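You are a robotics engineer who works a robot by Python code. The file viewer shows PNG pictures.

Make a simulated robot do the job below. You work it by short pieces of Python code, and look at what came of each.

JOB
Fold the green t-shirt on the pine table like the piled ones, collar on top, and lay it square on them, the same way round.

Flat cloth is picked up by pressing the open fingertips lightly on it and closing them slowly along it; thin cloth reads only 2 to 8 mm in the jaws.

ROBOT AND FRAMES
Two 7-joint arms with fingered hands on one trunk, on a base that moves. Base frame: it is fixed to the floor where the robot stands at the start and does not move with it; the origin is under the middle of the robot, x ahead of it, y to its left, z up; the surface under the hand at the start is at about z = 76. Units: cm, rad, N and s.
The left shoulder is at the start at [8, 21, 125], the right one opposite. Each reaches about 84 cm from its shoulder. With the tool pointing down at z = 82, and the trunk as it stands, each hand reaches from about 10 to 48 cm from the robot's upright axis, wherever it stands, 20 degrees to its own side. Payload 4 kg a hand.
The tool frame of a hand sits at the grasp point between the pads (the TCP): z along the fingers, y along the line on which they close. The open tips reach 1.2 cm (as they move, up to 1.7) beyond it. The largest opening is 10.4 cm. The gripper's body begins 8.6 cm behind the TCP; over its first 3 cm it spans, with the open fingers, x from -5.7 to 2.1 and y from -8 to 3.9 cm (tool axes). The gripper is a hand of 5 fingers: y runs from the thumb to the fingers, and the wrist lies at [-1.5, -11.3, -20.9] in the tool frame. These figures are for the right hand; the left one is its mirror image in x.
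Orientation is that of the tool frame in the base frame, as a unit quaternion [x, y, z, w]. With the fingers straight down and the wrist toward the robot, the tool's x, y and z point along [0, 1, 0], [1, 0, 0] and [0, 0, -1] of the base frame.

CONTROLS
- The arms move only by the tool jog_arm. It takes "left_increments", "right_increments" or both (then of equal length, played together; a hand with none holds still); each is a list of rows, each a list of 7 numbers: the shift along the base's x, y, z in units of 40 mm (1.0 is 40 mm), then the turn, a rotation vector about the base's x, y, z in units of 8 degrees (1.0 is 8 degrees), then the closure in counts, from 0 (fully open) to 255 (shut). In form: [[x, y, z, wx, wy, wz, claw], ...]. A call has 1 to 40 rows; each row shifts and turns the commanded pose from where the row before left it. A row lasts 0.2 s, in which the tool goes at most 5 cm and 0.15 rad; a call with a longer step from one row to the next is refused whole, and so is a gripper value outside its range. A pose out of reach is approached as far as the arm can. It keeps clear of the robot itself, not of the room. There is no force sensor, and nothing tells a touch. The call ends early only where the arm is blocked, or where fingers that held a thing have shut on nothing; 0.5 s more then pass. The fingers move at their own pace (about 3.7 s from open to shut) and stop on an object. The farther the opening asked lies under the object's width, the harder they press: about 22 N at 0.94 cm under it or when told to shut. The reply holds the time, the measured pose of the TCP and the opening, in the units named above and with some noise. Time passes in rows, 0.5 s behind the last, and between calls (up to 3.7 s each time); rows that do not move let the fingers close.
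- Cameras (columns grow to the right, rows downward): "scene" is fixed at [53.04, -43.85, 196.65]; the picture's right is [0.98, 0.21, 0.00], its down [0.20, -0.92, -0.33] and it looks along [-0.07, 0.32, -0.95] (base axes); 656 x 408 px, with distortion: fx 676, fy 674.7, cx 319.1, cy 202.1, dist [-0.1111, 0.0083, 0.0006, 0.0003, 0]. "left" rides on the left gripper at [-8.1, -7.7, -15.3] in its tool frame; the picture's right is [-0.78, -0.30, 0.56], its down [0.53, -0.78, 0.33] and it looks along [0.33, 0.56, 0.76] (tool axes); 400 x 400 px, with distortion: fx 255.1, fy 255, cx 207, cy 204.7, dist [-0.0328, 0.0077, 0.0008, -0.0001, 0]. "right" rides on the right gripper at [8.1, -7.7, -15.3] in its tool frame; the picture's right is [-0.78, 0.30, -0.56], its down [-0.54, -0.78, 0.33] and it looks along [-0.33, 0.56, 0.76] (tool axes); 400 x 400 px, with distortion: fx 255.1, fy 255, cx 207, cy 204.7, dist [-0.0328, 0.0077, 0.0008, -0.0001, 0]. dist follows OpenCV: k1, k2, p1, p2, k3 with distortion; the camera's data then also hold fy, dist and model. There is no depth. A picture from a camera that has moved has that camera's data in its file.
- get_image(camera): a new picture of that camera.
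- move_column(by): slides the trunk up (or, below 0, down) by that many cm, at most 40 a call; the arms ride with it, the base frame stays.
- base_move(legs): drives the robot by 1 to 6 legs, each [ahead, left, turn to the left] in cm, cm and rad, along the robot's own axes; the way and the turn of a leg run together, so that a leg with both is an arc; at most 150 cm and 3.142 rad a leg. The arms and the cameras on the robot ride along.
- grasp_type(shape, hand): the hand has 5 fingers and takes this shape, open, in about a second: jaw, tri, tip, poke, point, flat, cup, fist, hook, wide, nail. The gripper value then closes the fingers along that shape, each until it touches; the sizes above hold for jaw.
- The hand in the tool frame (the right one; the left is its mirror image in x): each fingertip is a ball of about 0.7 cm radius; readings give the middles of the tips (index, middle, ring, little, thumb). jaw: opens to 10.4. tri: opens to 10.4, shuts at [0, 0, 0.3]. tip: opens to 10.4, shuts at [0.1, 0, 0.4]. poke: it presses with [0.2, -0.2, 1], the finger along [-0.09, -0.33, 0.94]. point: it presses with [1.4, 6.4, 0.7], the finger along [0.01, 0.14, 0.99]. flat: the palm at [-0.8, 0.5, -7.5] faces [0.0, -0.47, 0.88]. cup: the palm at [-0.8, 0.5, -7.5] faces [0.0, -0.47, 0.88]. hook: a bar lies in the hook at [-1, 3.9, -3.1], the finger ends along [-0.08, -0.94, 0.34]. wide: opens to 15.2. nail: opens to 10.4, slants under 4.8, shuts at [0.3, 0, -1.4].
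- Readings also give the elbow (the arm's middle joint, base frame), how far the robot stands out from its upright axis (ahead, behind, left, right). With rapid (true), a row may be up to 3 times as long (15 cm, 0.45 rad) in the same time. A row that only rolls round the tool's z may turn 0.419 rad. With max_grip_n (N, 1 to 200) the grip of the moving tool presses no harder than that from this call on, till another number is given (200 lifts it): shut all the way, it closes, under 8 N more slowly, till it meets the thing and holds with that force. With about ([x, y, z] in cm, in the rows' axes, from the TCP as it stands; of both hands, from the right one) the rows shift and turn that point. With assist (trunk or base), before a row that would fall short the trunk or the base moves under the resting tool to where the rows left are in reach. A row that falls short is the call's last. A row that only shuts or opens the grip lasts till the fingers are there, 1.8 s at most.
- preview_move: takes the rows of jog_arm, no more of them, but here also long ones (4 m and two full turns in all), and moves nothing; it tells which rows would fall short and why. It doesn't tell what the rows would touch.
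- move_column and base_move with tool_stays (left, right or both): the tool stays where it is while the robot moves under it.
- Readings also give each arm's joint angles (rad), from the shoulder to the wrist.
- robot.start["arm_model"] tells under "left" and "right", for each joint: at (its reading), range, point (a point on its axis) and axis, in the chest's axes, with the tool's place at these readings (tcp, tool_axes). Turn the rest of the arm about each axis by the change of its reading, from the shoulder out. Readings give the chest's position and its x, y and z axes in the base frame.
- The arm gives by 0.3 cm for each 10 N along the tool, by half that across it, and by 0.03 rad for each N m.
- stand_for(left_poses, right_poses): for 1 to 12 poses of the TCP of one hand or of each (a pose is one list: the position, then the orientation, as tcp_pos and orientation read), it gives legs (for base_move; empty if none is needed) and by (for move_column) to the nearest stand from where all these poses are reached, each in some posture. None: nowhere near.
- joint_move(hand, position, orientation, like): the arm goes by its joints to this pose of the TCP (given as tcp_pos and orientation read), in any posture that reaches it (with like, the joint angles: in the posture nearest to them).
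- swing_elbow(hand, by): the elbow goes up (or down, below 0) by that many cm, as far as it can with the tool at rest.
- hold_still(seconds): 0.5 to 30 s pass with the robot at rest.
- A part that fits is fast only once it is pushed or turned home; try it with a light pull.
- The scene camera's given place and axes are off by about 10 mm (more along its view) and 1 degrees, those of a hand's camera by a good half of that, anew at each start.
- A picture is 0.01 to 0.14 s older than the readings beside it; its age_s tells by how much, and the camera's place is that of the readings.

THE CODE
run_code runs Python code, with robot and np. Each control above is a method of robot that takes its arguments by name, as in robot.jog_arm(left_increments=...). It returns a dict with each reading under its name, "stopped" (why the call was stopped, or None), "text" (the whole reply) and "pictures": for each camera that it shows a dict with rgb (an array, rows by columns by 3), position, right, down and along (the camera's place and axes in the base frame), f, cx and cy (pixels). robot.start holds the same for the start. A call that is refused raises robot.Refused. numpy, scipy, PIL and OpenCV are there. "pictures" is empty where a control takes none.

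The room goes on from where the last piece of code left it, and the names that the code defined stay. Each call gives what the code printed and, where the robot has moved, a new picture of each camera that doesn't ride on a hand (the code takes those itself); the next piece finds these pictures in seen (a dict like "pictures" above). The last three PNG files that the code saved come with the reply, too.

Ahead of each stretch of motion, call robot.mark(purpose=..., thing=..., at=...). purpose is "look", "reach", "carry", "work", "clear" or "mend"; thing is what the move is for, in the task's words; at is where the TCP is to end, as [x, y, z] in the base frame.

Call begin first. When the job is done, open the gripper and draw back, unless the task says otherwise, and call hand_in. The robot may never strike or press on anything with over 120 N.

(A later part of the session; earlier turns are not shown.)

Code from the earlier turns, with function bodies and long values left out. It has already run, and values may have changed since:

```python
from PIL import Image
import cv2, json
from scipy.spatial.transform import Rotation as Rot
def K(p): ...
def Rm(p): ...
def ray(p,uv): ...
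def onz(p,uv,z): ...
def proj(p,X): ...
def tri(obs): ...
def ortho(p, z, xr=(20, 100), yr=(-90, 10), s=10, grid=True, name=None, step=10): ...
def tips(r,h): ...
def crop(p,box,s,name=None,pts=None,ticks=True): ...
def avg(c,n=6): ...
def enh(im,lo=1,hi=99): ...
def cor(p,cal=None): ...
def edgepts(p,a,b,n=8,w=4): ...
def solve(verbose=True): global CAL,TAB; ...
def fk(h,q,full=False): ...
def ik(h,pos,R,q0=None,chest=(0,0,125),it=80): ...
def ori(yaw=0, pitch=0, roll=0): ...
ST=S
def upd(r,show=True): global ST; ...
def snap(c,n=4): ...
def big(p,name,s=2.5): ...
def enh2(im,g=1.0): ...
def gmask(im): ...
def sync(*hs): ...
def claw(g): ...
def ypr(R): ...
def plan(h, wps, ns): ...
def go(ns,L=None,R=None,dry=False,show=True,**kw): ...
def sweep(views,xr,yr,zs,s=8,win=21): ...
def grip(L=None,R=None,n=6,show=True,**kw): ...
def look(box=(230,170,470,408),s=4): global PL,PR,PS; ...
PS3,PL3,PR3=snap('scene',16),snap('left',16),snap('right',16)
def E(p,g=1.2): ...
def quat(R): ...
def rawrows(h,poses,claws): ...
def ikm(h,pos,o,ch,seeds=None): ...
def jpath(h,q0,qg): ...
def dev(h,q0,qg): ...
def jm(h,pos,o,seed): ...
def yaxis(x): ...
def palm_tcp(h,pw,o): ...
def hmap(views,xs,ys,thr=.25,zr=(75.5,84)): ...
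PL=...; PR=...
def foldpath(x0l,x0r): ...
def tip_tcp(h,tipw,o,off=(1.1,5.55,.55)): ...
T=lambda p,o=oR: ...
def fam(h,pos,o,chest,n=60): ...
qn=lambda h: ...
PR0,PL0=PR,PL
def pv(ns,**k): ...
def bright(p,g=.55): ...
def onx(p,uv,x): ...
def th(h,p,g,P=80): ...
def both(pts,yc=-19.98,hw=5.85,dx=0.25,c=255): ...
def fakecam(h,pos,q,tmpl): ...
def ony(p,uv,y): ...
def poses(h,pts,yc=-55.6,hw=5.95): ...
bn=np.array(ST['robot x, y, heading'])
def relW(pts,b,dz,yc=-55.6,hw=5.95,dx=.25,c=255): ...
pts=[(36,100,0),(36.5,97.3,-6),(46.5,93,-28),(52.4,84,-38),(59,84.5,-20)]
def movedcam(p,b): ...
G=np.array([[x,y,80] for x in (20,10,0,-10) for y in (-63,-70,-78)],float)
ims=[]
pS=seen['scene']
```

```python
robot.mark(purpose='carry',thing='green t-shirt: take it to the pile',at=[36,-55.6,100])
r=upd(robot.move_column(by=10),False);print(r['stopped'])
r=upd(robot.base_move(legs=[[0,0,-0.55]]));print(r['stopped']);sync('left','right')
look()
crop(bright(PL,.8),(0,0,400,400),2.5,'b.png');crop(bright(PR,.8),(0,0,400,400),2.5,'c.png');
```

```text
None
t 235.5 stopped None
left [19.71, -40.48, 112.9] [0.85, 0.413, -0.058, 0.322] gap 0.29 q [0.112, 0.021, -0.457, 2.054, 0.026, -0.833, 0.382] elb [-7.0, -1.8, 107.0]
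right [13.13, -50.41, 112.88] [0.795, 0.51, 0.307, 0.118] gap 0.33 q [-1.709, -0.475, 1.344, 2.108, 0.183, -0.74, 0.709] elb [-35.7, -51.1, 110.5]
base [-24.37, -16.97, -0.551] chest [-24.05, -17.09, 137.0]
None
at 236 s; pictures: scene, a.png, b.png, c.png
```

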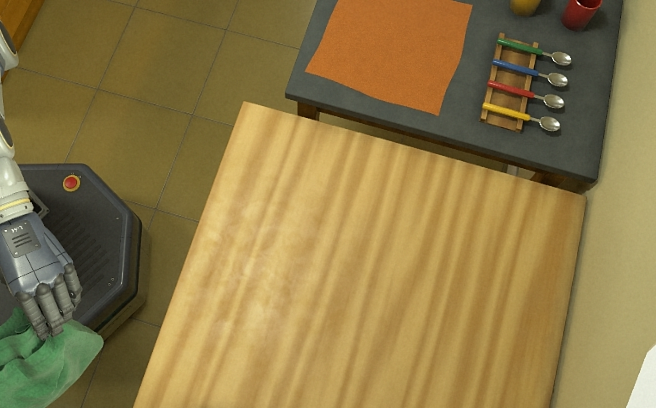

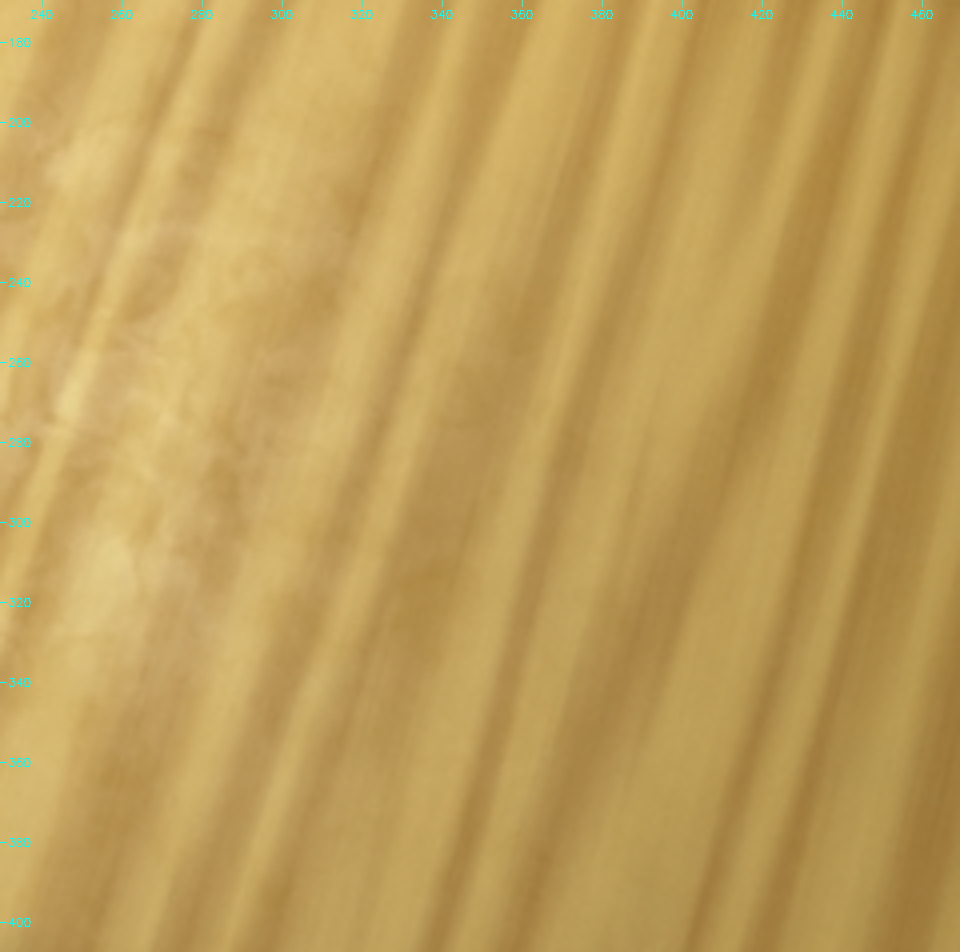

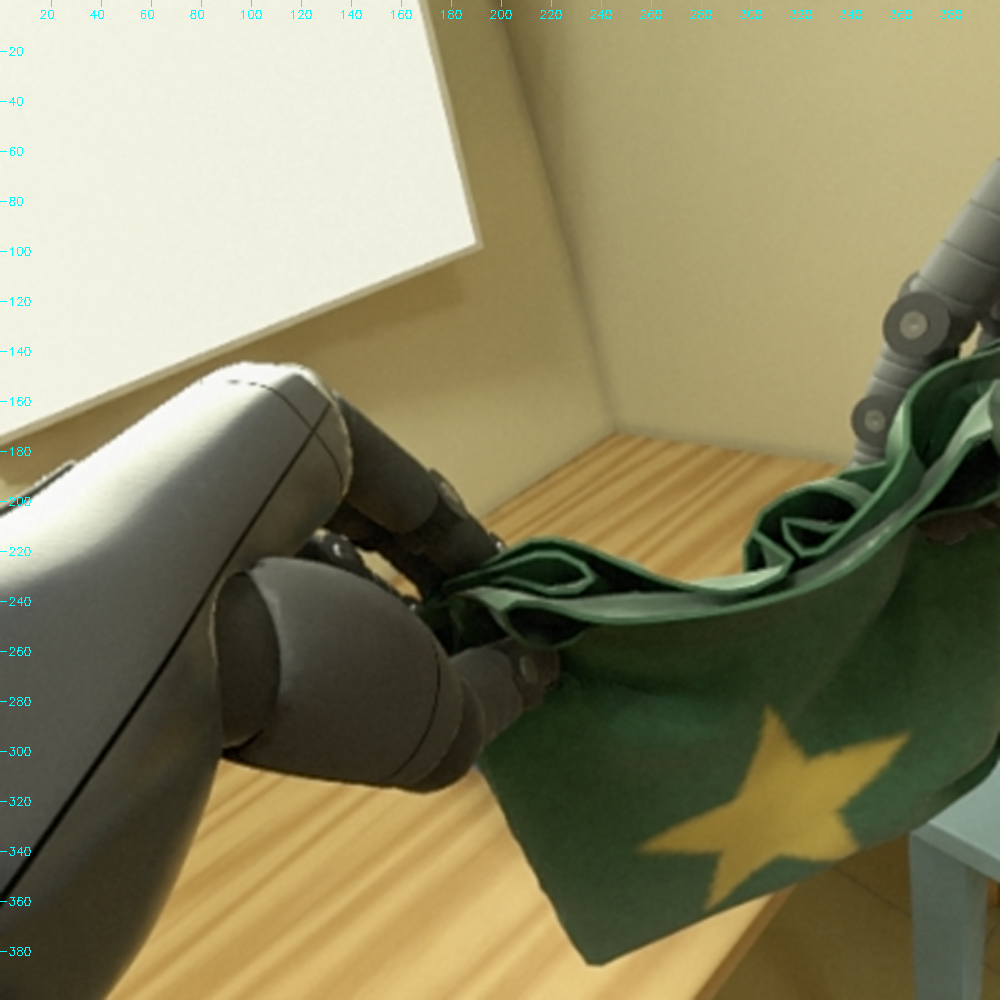

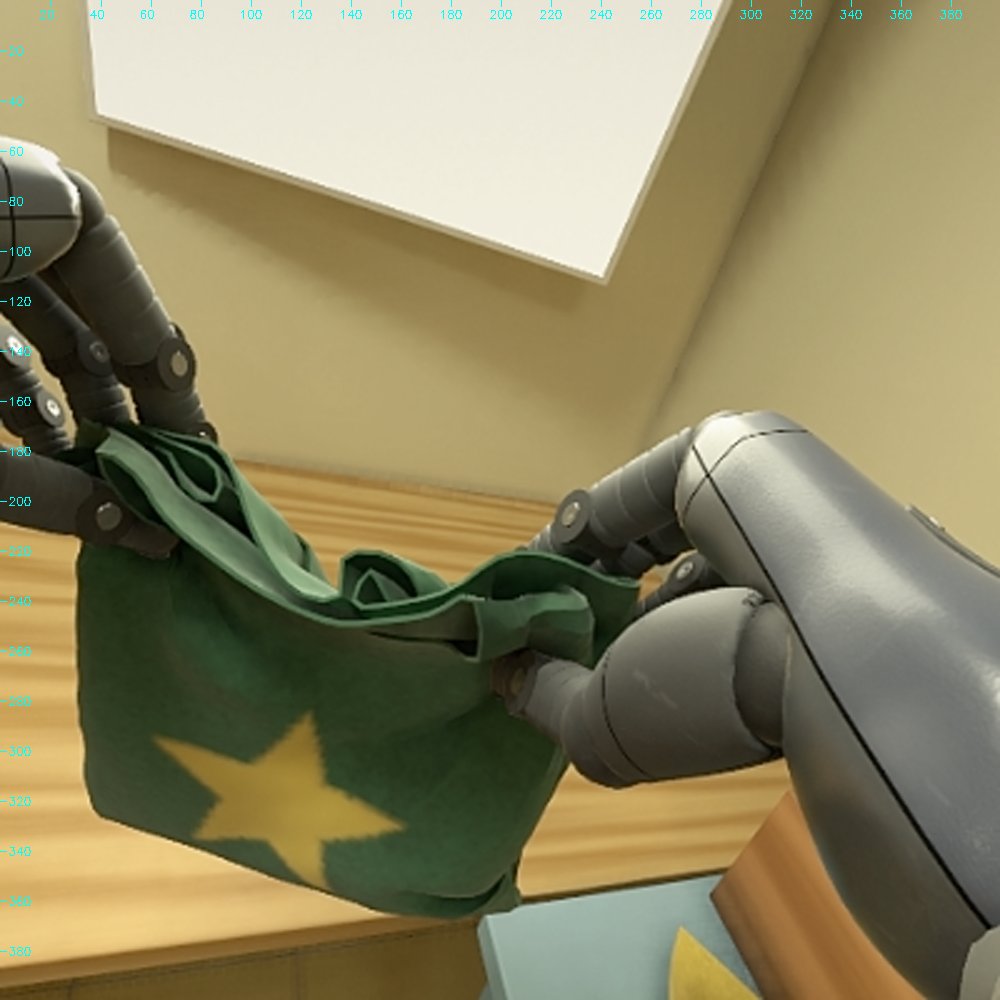

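```python
cr=cor(PR)
print(onz(cr,[(191,367),(284,357),(303,399),(272,370),(316,317)],80).round(1))
B=onz(cr,[(284,357)],80)[0]
print([(z,proj(cr,np.array([[B[0],B[1],z]]))[0].round(0).tolist()) for z in (85,90,95,100,105,110,115,120,125)])
crop(bright(PR,.8),(180,280,400,400),5,'a.png');
```

```text
[[ 21.3 -61.3  80. ]
 [ 19.1 -81.5  80. ]
 [ 11.5 -80.3  80. ]
 [ 17.4 -77.1  80. ]
 [ 26.4 -98.1  80. ]]
[(85, [295.0, 342.0]), (90, [307.0, 326.0]), (95, [321.0, 308.0]), (100, [335.0, 289.0]), (105, [351.0, 267.0]), (110, [369.0, 243.0]), (115, [389.0, 216.0]), (120, [411.0, 186.0]), (125, [435.0, 152.0])]
at 236 s; pictures: a.png
```

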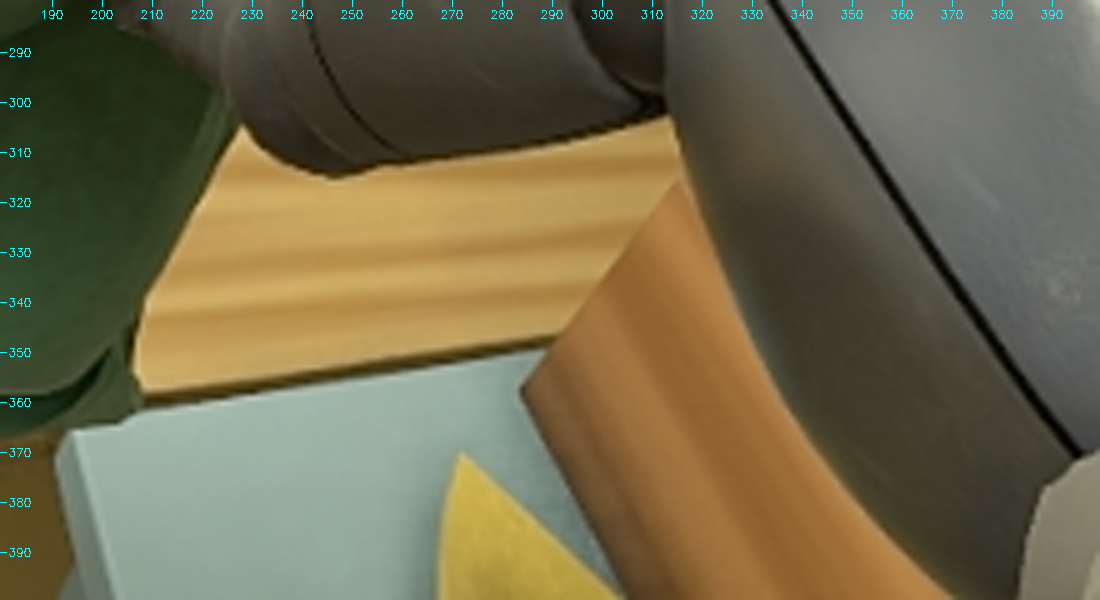

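```python
r=upd(robot.base_move(legs=[[35.3,3.3,0.27]]));print(r['stopped'],r['text'][:300]);sync('left','right')
look()
crop(bright(PL,.8),(0,0,400,400),2.5,'b.png');crop(bright(PR,.8),(0,0,400,400),2.5,'c.png');
print(pv([14,3,7,7,5],**both(pts,yc=-55.6,hw=5.95)))
```

```text
t 239.2 stopped None
left [57.8, -39.1, 112.9] [0.787, 0.522, -0.015, 0.328] gap 0.22 q [0.112, 0.021, -0.457, 2.054, 0.028, -0.833, 0.38] elb [21.7, -8.9, 107.0]
right [54.06, -50.41, 112.87] [0.72, 0.612, 0.319, 0.076] gap 0.33 q [-1.71, -0.473, 1.344, 2.108, 0.18, -0.742, 0.709] elb [7.1, -64.0, 110.5]
base [8.91, -27.96, -0.29] chest [9.44, -28.08, 137.0]
None t: 239.2
left_tcp_pos: [57.8, -39.1, 112.9]
left_orientation: [0.787, 0.522, -0.015, 0.328]
left_finger_gap: 0.22
left_shape: jaw
left_fingertips: [[-0.09, 0.94, 0.39], [1.13, 0.91, 0.45], [2.77, 0.16, -0.08], [4.39, 0.45, -1.17], [0.02, -0.78, 0.19]]
left_joint angles: [0.112, 0.021, -0.457, 2.054,
left rows 36 max step 2.65 cm 5.11 deg
right rows 36 max step 2.41 cm 5.11 deg
every row is in reach
at 241 s; pictures: scene, a.png, b.png, c.png
```

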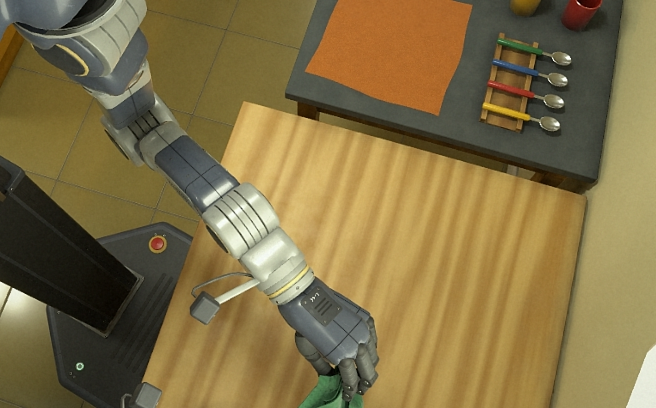

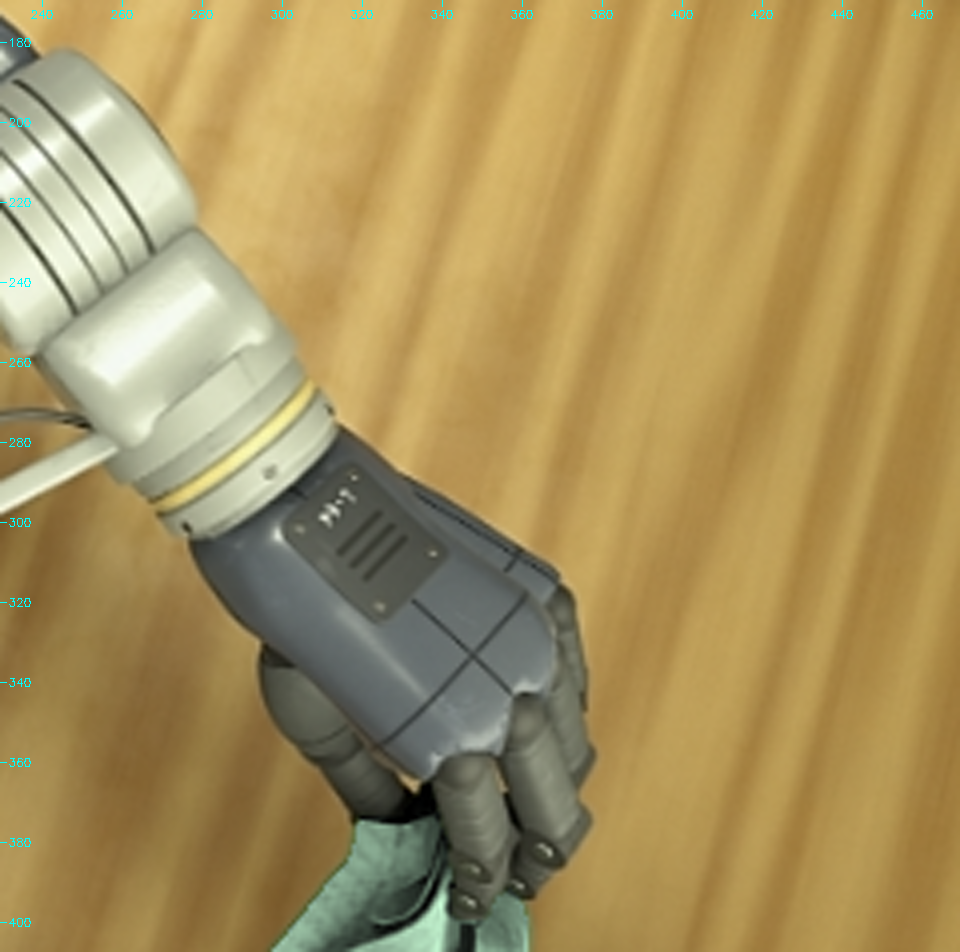

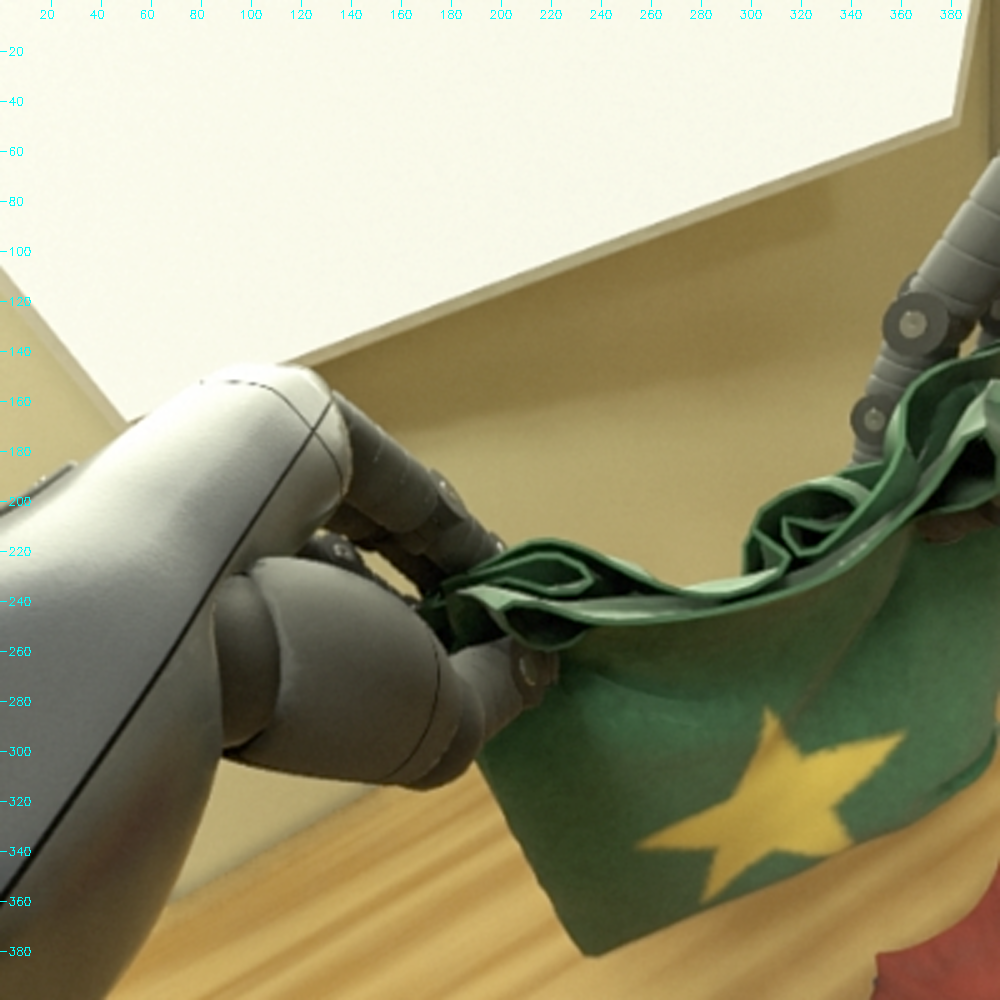

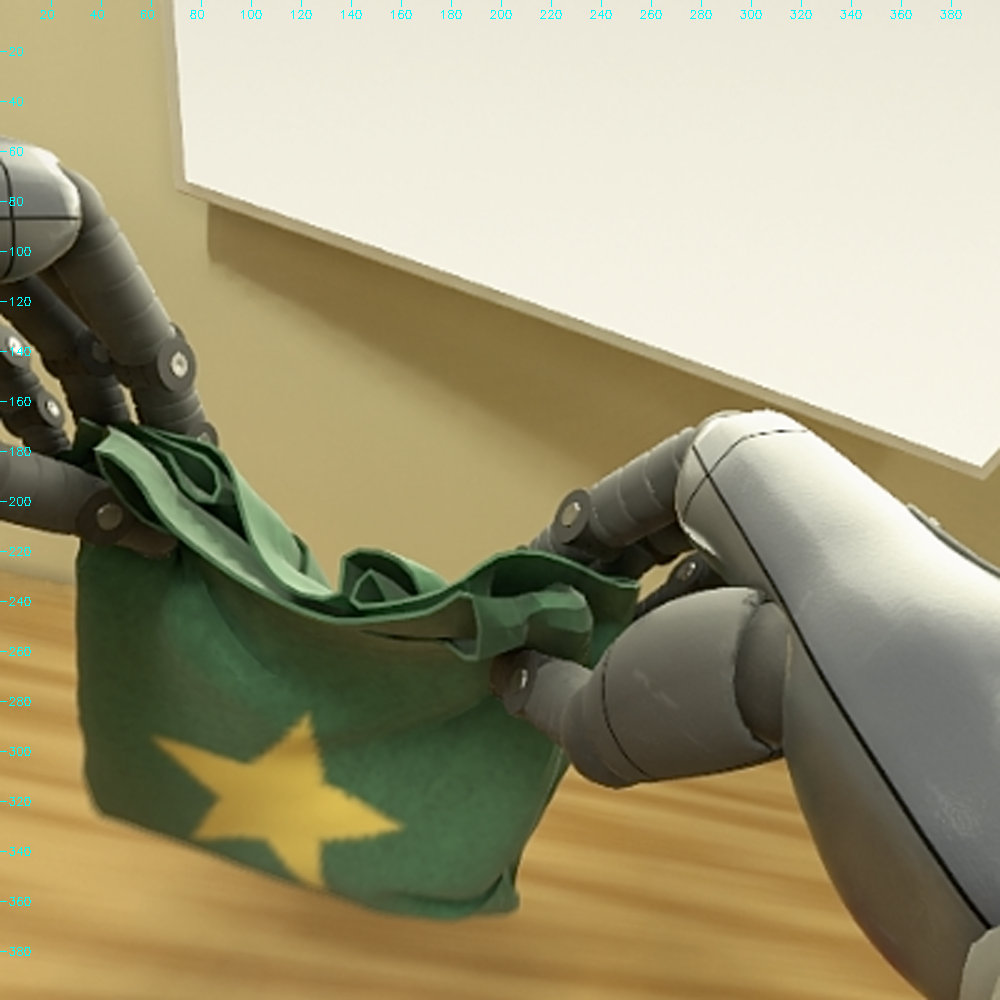

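```python
W=both([(35.5,101,0)],yc=-54.7,hw=5.95)
r=go([14],**W)
look()
crop(bright(PL,.8),(0,0,400,400),2.5,'b.png');crop(bright(PR,.8),(0,0,400,400),2.5,'c.png');
a=ortho(cor(bright(PL,.8)),81.3,(25,70),(-75,-35),s=16,step=5);b=ortho(cor(bright(PR,.8)),81.3,(25,70),(-75,-35),s=16,step=5)
Image.fromarray(np.hstack([a,b])).save('a.png')
```

```text
t 244.9 stopped None
left [35.66, -48.72, 101.05] [0.692, 0.69, -0.153, 0.151] gap 0.22 q [-0.405, 0.155, -0.911, 1.831, -0.539, -1.541, 1.667] elb [26.4, -11.0, 107.2]
right [35.13, -60.64, 101.11] [0.692, 0.689, 0.153, -0.152] gap 0.33 q [-1.154, -0.944, 1.161, 1.979, 1.377, -0.927, -0.18] elb [-6.3, -68.1, 120.1]
base [8.91, -27.96, -0.29] chest [9.26, -28.16, 137.05]
left err [-0.09  0.03  0.05] ypr [ -0.2  -0.1 -24.8]
right err [-0.12  0.01  0.11] ypr [-0.3  0.  24.9]
at 245 s; pictures: scene, b.png, c.png, a.png
```

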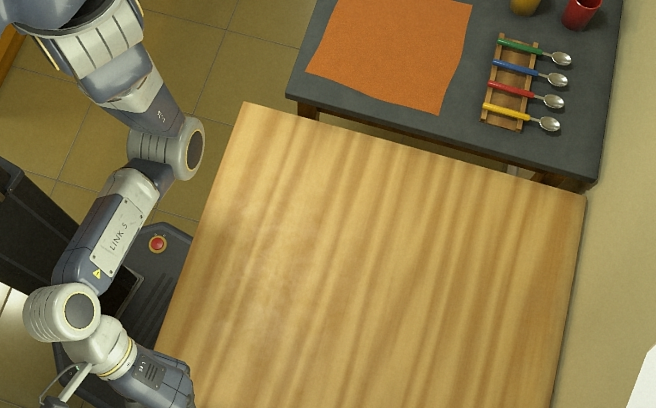

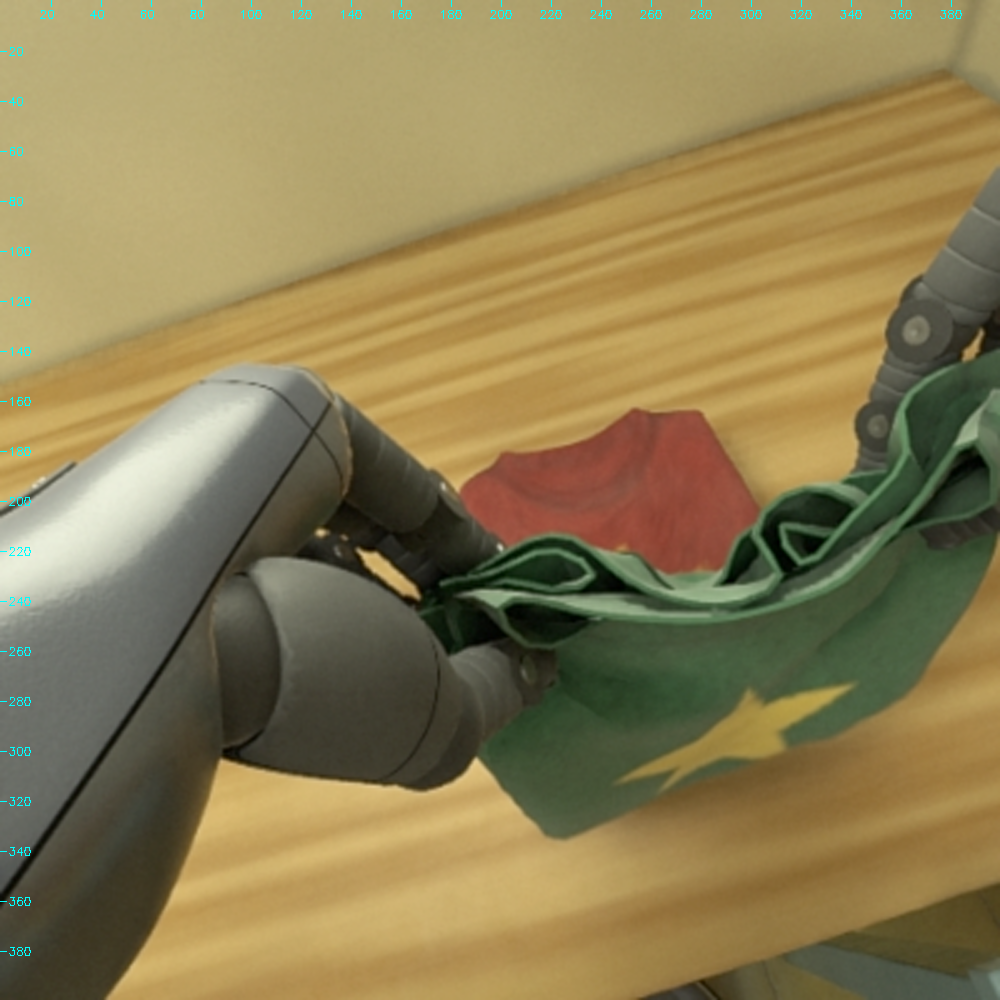

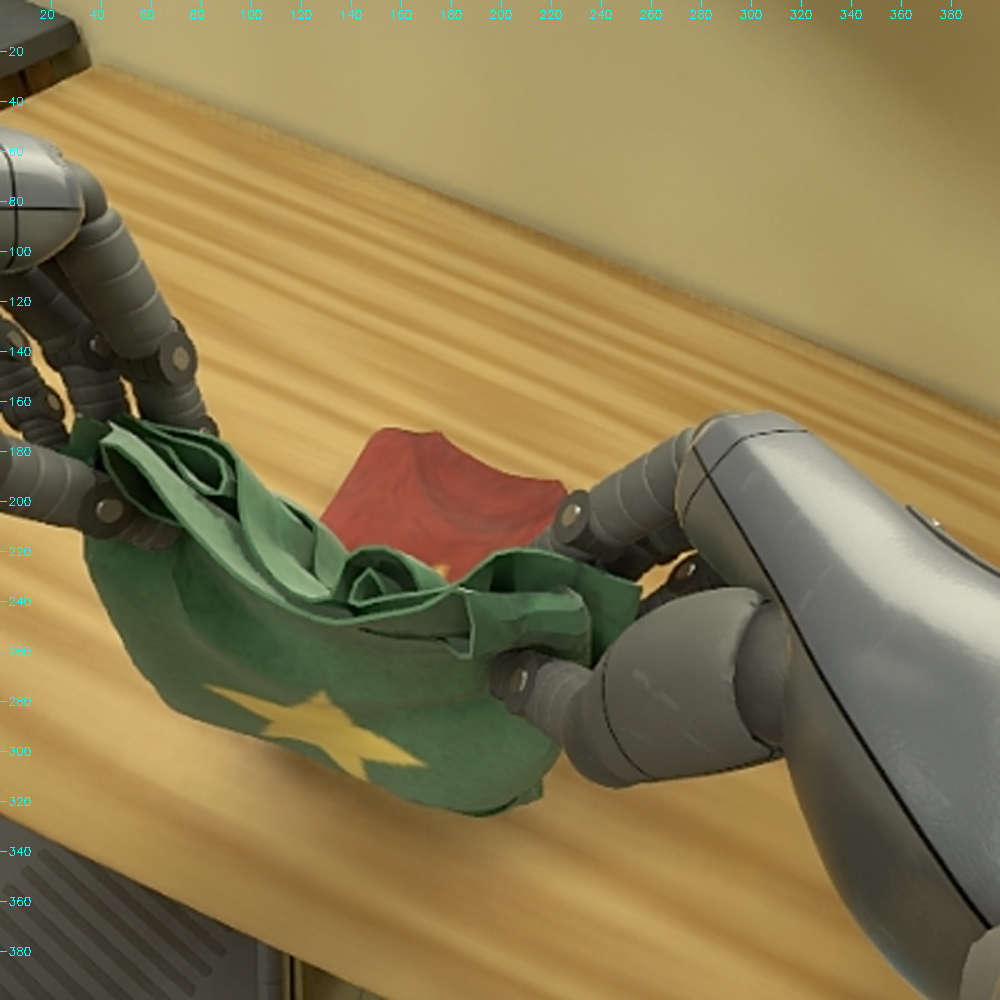

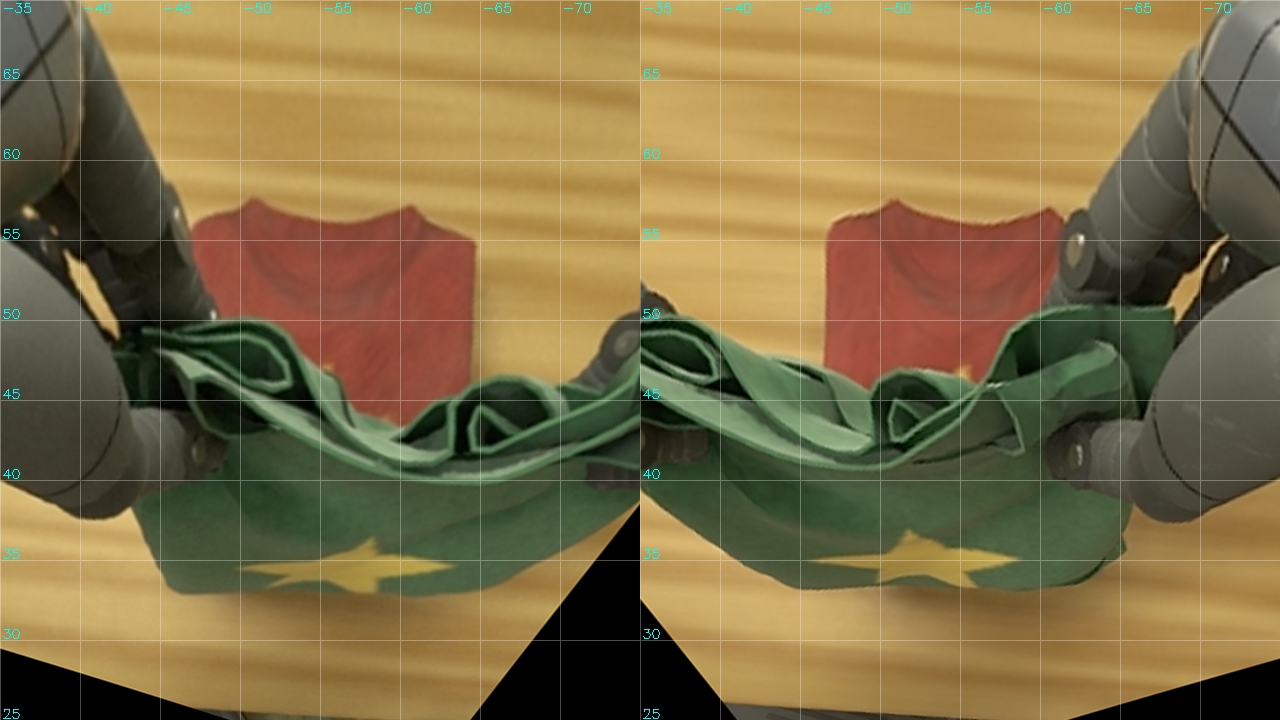

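```python
cl,cr=cor(PL),cor(PR)
for nm,ob in [('L low',[(cl,(222,335)),(cr,(68,284))]),('star top',[(cl,(300,274)),(cr,(129,276))]),('star l',[(cl,(245,314)),(cr,(82,273))]),('star r',[(cl,(342,273)),(cr,(170,305))]),('star ll',[(cl,(264,316)),(cr,(103,293))]),('star lr',[(cl,(315,299)),(cr,(146,312))]),('R low',[(cl,(362,279)),(cr,(193,326))]),('red L',[(cl,(201,180)),(cr,(176,172))]),('red R',[(cl,(254,162.5)),(cr,(224,191.5))])]:
    X,e=tri(ob);print(nm,X.round(1),np.round(e,2))
print(onz(cr,[(216,318)],85.7))
def lay(pts,hw=5.95,c=255,dx=.3):
    return dict(L=[(np.array([x+dx,y+hw,z]),(0,p,-25),c) for x,y,z,p in pts],R=[(np.array([x-dx,y-hw,z]),(0,p,25),c) for x,y,z,p in pts])
P1=[(37.8,-54.7,98.2,-2),(39.2,-54.8,96.6,-8),(43.5,-55.1,95,-20),(48.2,-55.4,91.3,-31),(52.3,-55.7,84.3,-40),(59,-55.7,84.8,-20)]
print(pv([3,3,4,4,6,5],**lay(P1)))
```

```text
L low [ 32.5 -46.3  85.2] [0.03 0.03]
star top [ 33.3 -54.8  96. ] [0.04 0.04]
star l [ 32.8 -49.6  92. ] [0.11 0.11]
star r [ 32.7 -58.9  93. ] [0.04 0.04]
star ll [ 32.5 -51.4  87.9] [0.03 0.03]
star lr [ 32.1 -56.7  88.9] [0.02 0.02]
R low [ 32.3 -61.9  89. ] [0.14 0.14]
red L [ 58.  -51.   80.9] [0.04 0.04]
red R [ 56.7 -60.7  81.9] [0.01 0.01]
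[[ 34.68 -64.62  85.7 ]]
left rows 25 max step 1.69 cm 5.68 deg
right rows 25 max step 1.69 cm 5.68 deg
every row is in reach
at 245 s; pictures: scene
```

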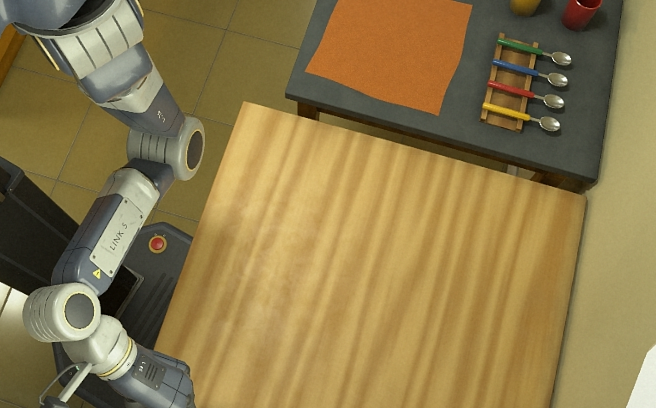

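```python
robot.mark(purpose='carry',thing='green t-shirt: lay it on the pile, collar on top and away',at=[52.3,-55.7,84.3])
P1=[(38.4,-54.7,98.6,-12),(39.6,-54.7,96.9,-18),(41.3,-54.9,95.8,-23),(45,-55.2,93.6,-30)]
r=go([4,3,2,4],**lay(P1))
def look2(z=82.5,xr=(28,66),yr=(-73,-38),g=.8):
    global PL,PR
    PL,PR=snap('left',6),snap('right',6)
    crop(bright(PL,g),(0,0,400,400),2.5,'b.png');crop(bright(PR,g),(0,0,400,400),2.5,'c.png');
    a=ortho(cor(bright(PL,g)),z,xr,yr,s=20,step=5);b=ortho(cor(bright(PR,g)),z,xr,yr,s=20,step=5)
    Image.fromarray(np.hstack([a,b])).save('a.png')
look2()
```

```text
t 251.4 stopped None
left [45.27, -49.16, 93.6] [0.628, 0.706, -0.326, -0.03] gap 0.22 q [-0.175, 0.346, -0.618, 1.457, 0.218, -1.354, 1.323] elb [31.0, -12.8, 108.3]
right [44.56, -61.06, 93.67] [0.707, 0.627, -0.032, -0.325] gap 0.29 q [0.351, 0.386, -0.094, 1.353, 0.421, -1.758, -0.227] elb [18.5, -56.1, 108.5]
base [8.91, -27.96, -0.29] chest [9.47, -28.14, 137.02]
left err [-0.03  0.09  0.  ] ypr [ -0.1 -29.9 -25. ]
right err [-0.14  0.09  0.07] ypr [ -0.1 -30.   24.7]
at 252 s; pictures: scene, b.png, c.png, a.png
```

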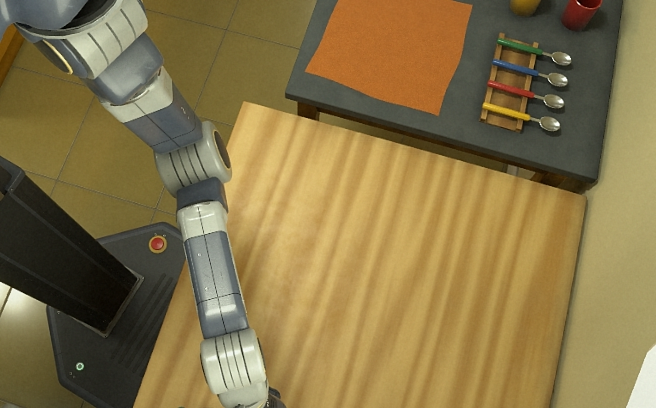

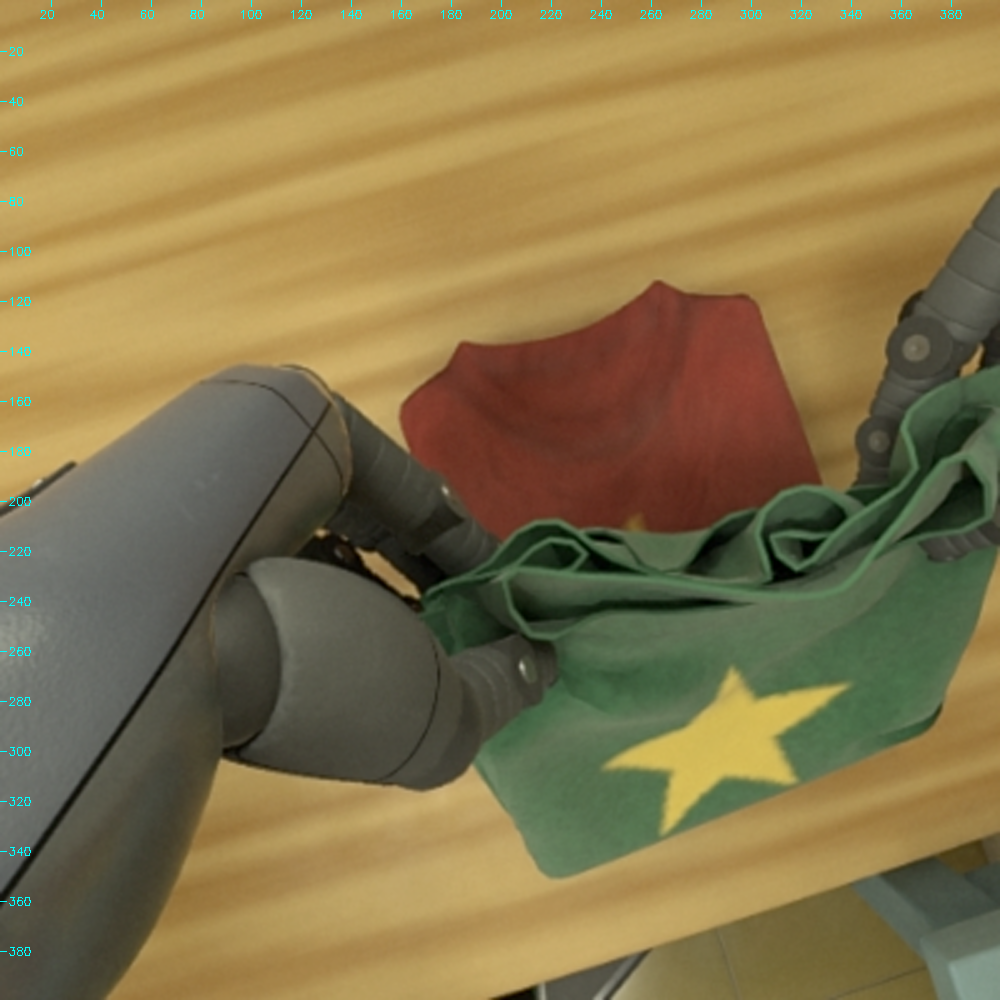

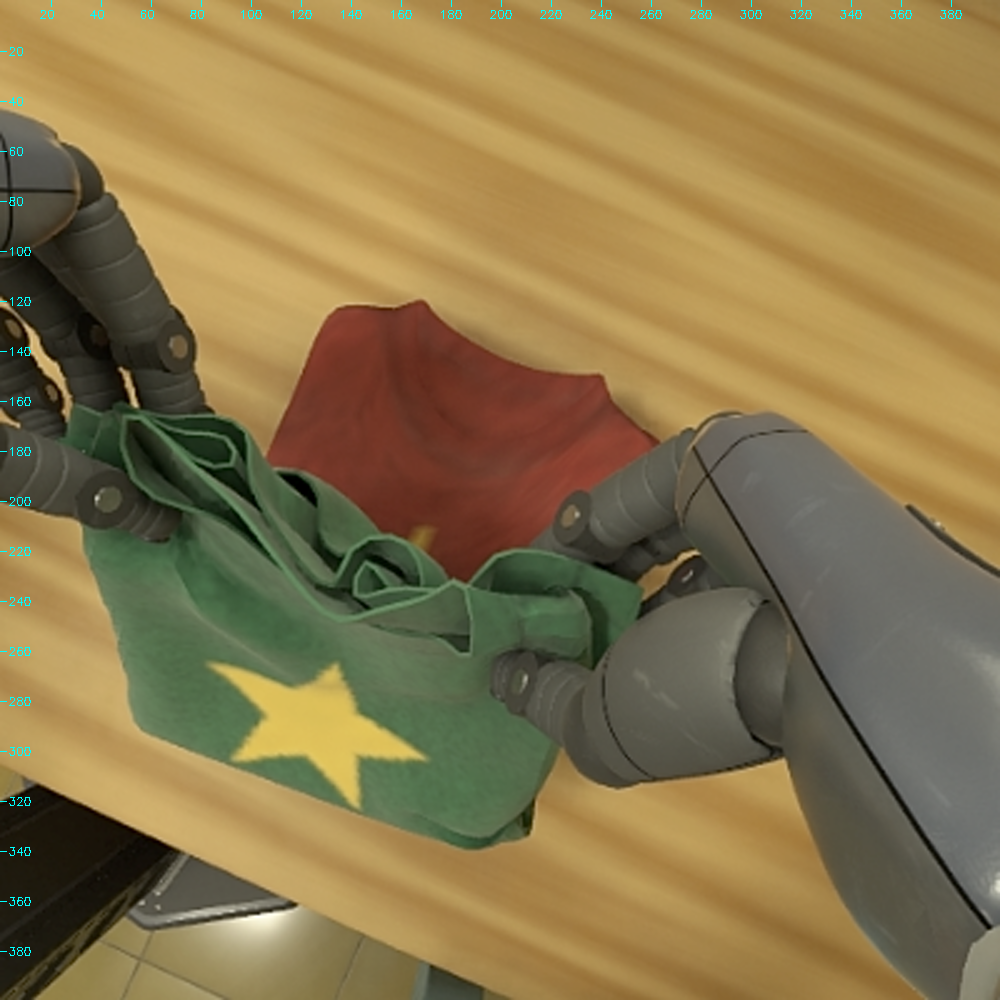

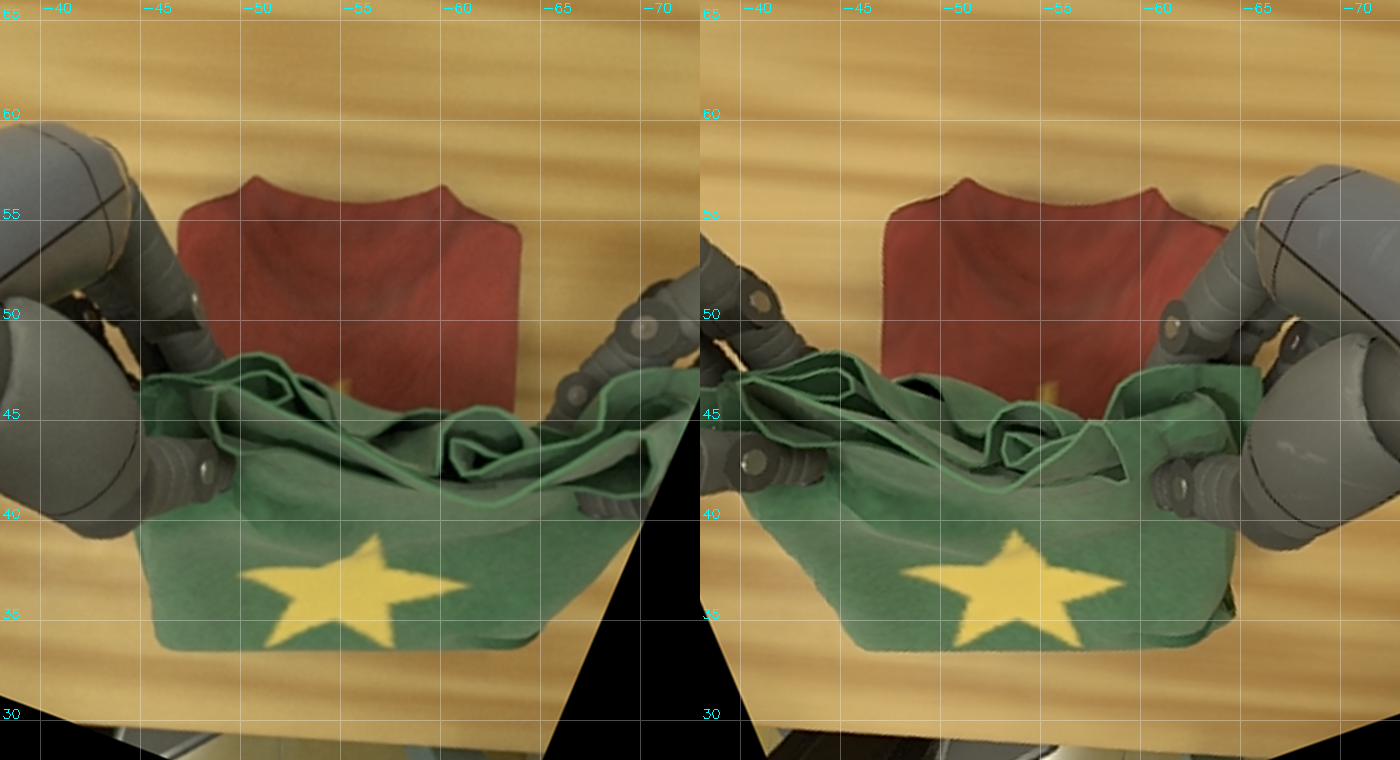

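```python
P2=[(49.0,-55.5,90.2,-36),(52.3,-55.8,85.0,-42)]
t=pv([4,6],**lay(P2));print(t)
if 'every row' in t:
    r=go([4,6],**lay(P2))
    look2(83)
```

```text
left rows 10 max step 1.59 cm 1.82 deg
right rows 10 max step 1.59 cm 1.82 deg
every row is in reach
t 254.0 stopped None
left [52.56, -49.8, 85.08] [0.59, 0.7, -0.388, -0.104] gap 0.22 q [-0.22, 0.611, -0.497, 0.78, 0.56, -1.114, 1.042] elb [37.0, -16.8, 111.4]
right [51.9, -61.67, 85.07] [0.699, 0.591, -0.103, -0.39] gap 0.29 q [0.197, 0.813, -0.122, 0.407, 0.4, -1.403, -0.229] elb [29.0, -60.0, 115.0]
base [8.91, -27.96, -0.29] chest [9.54, -28.16, 137.02]
left err [-0.04  0.05  0.08] ypr [  0.2 -41.8 -24.8]
right err [-0.1   0.08  0.07] ypr [  0.2 -41.8  25.1]
at 254 s; pictures: scene, b.png, c.png, a.png
```

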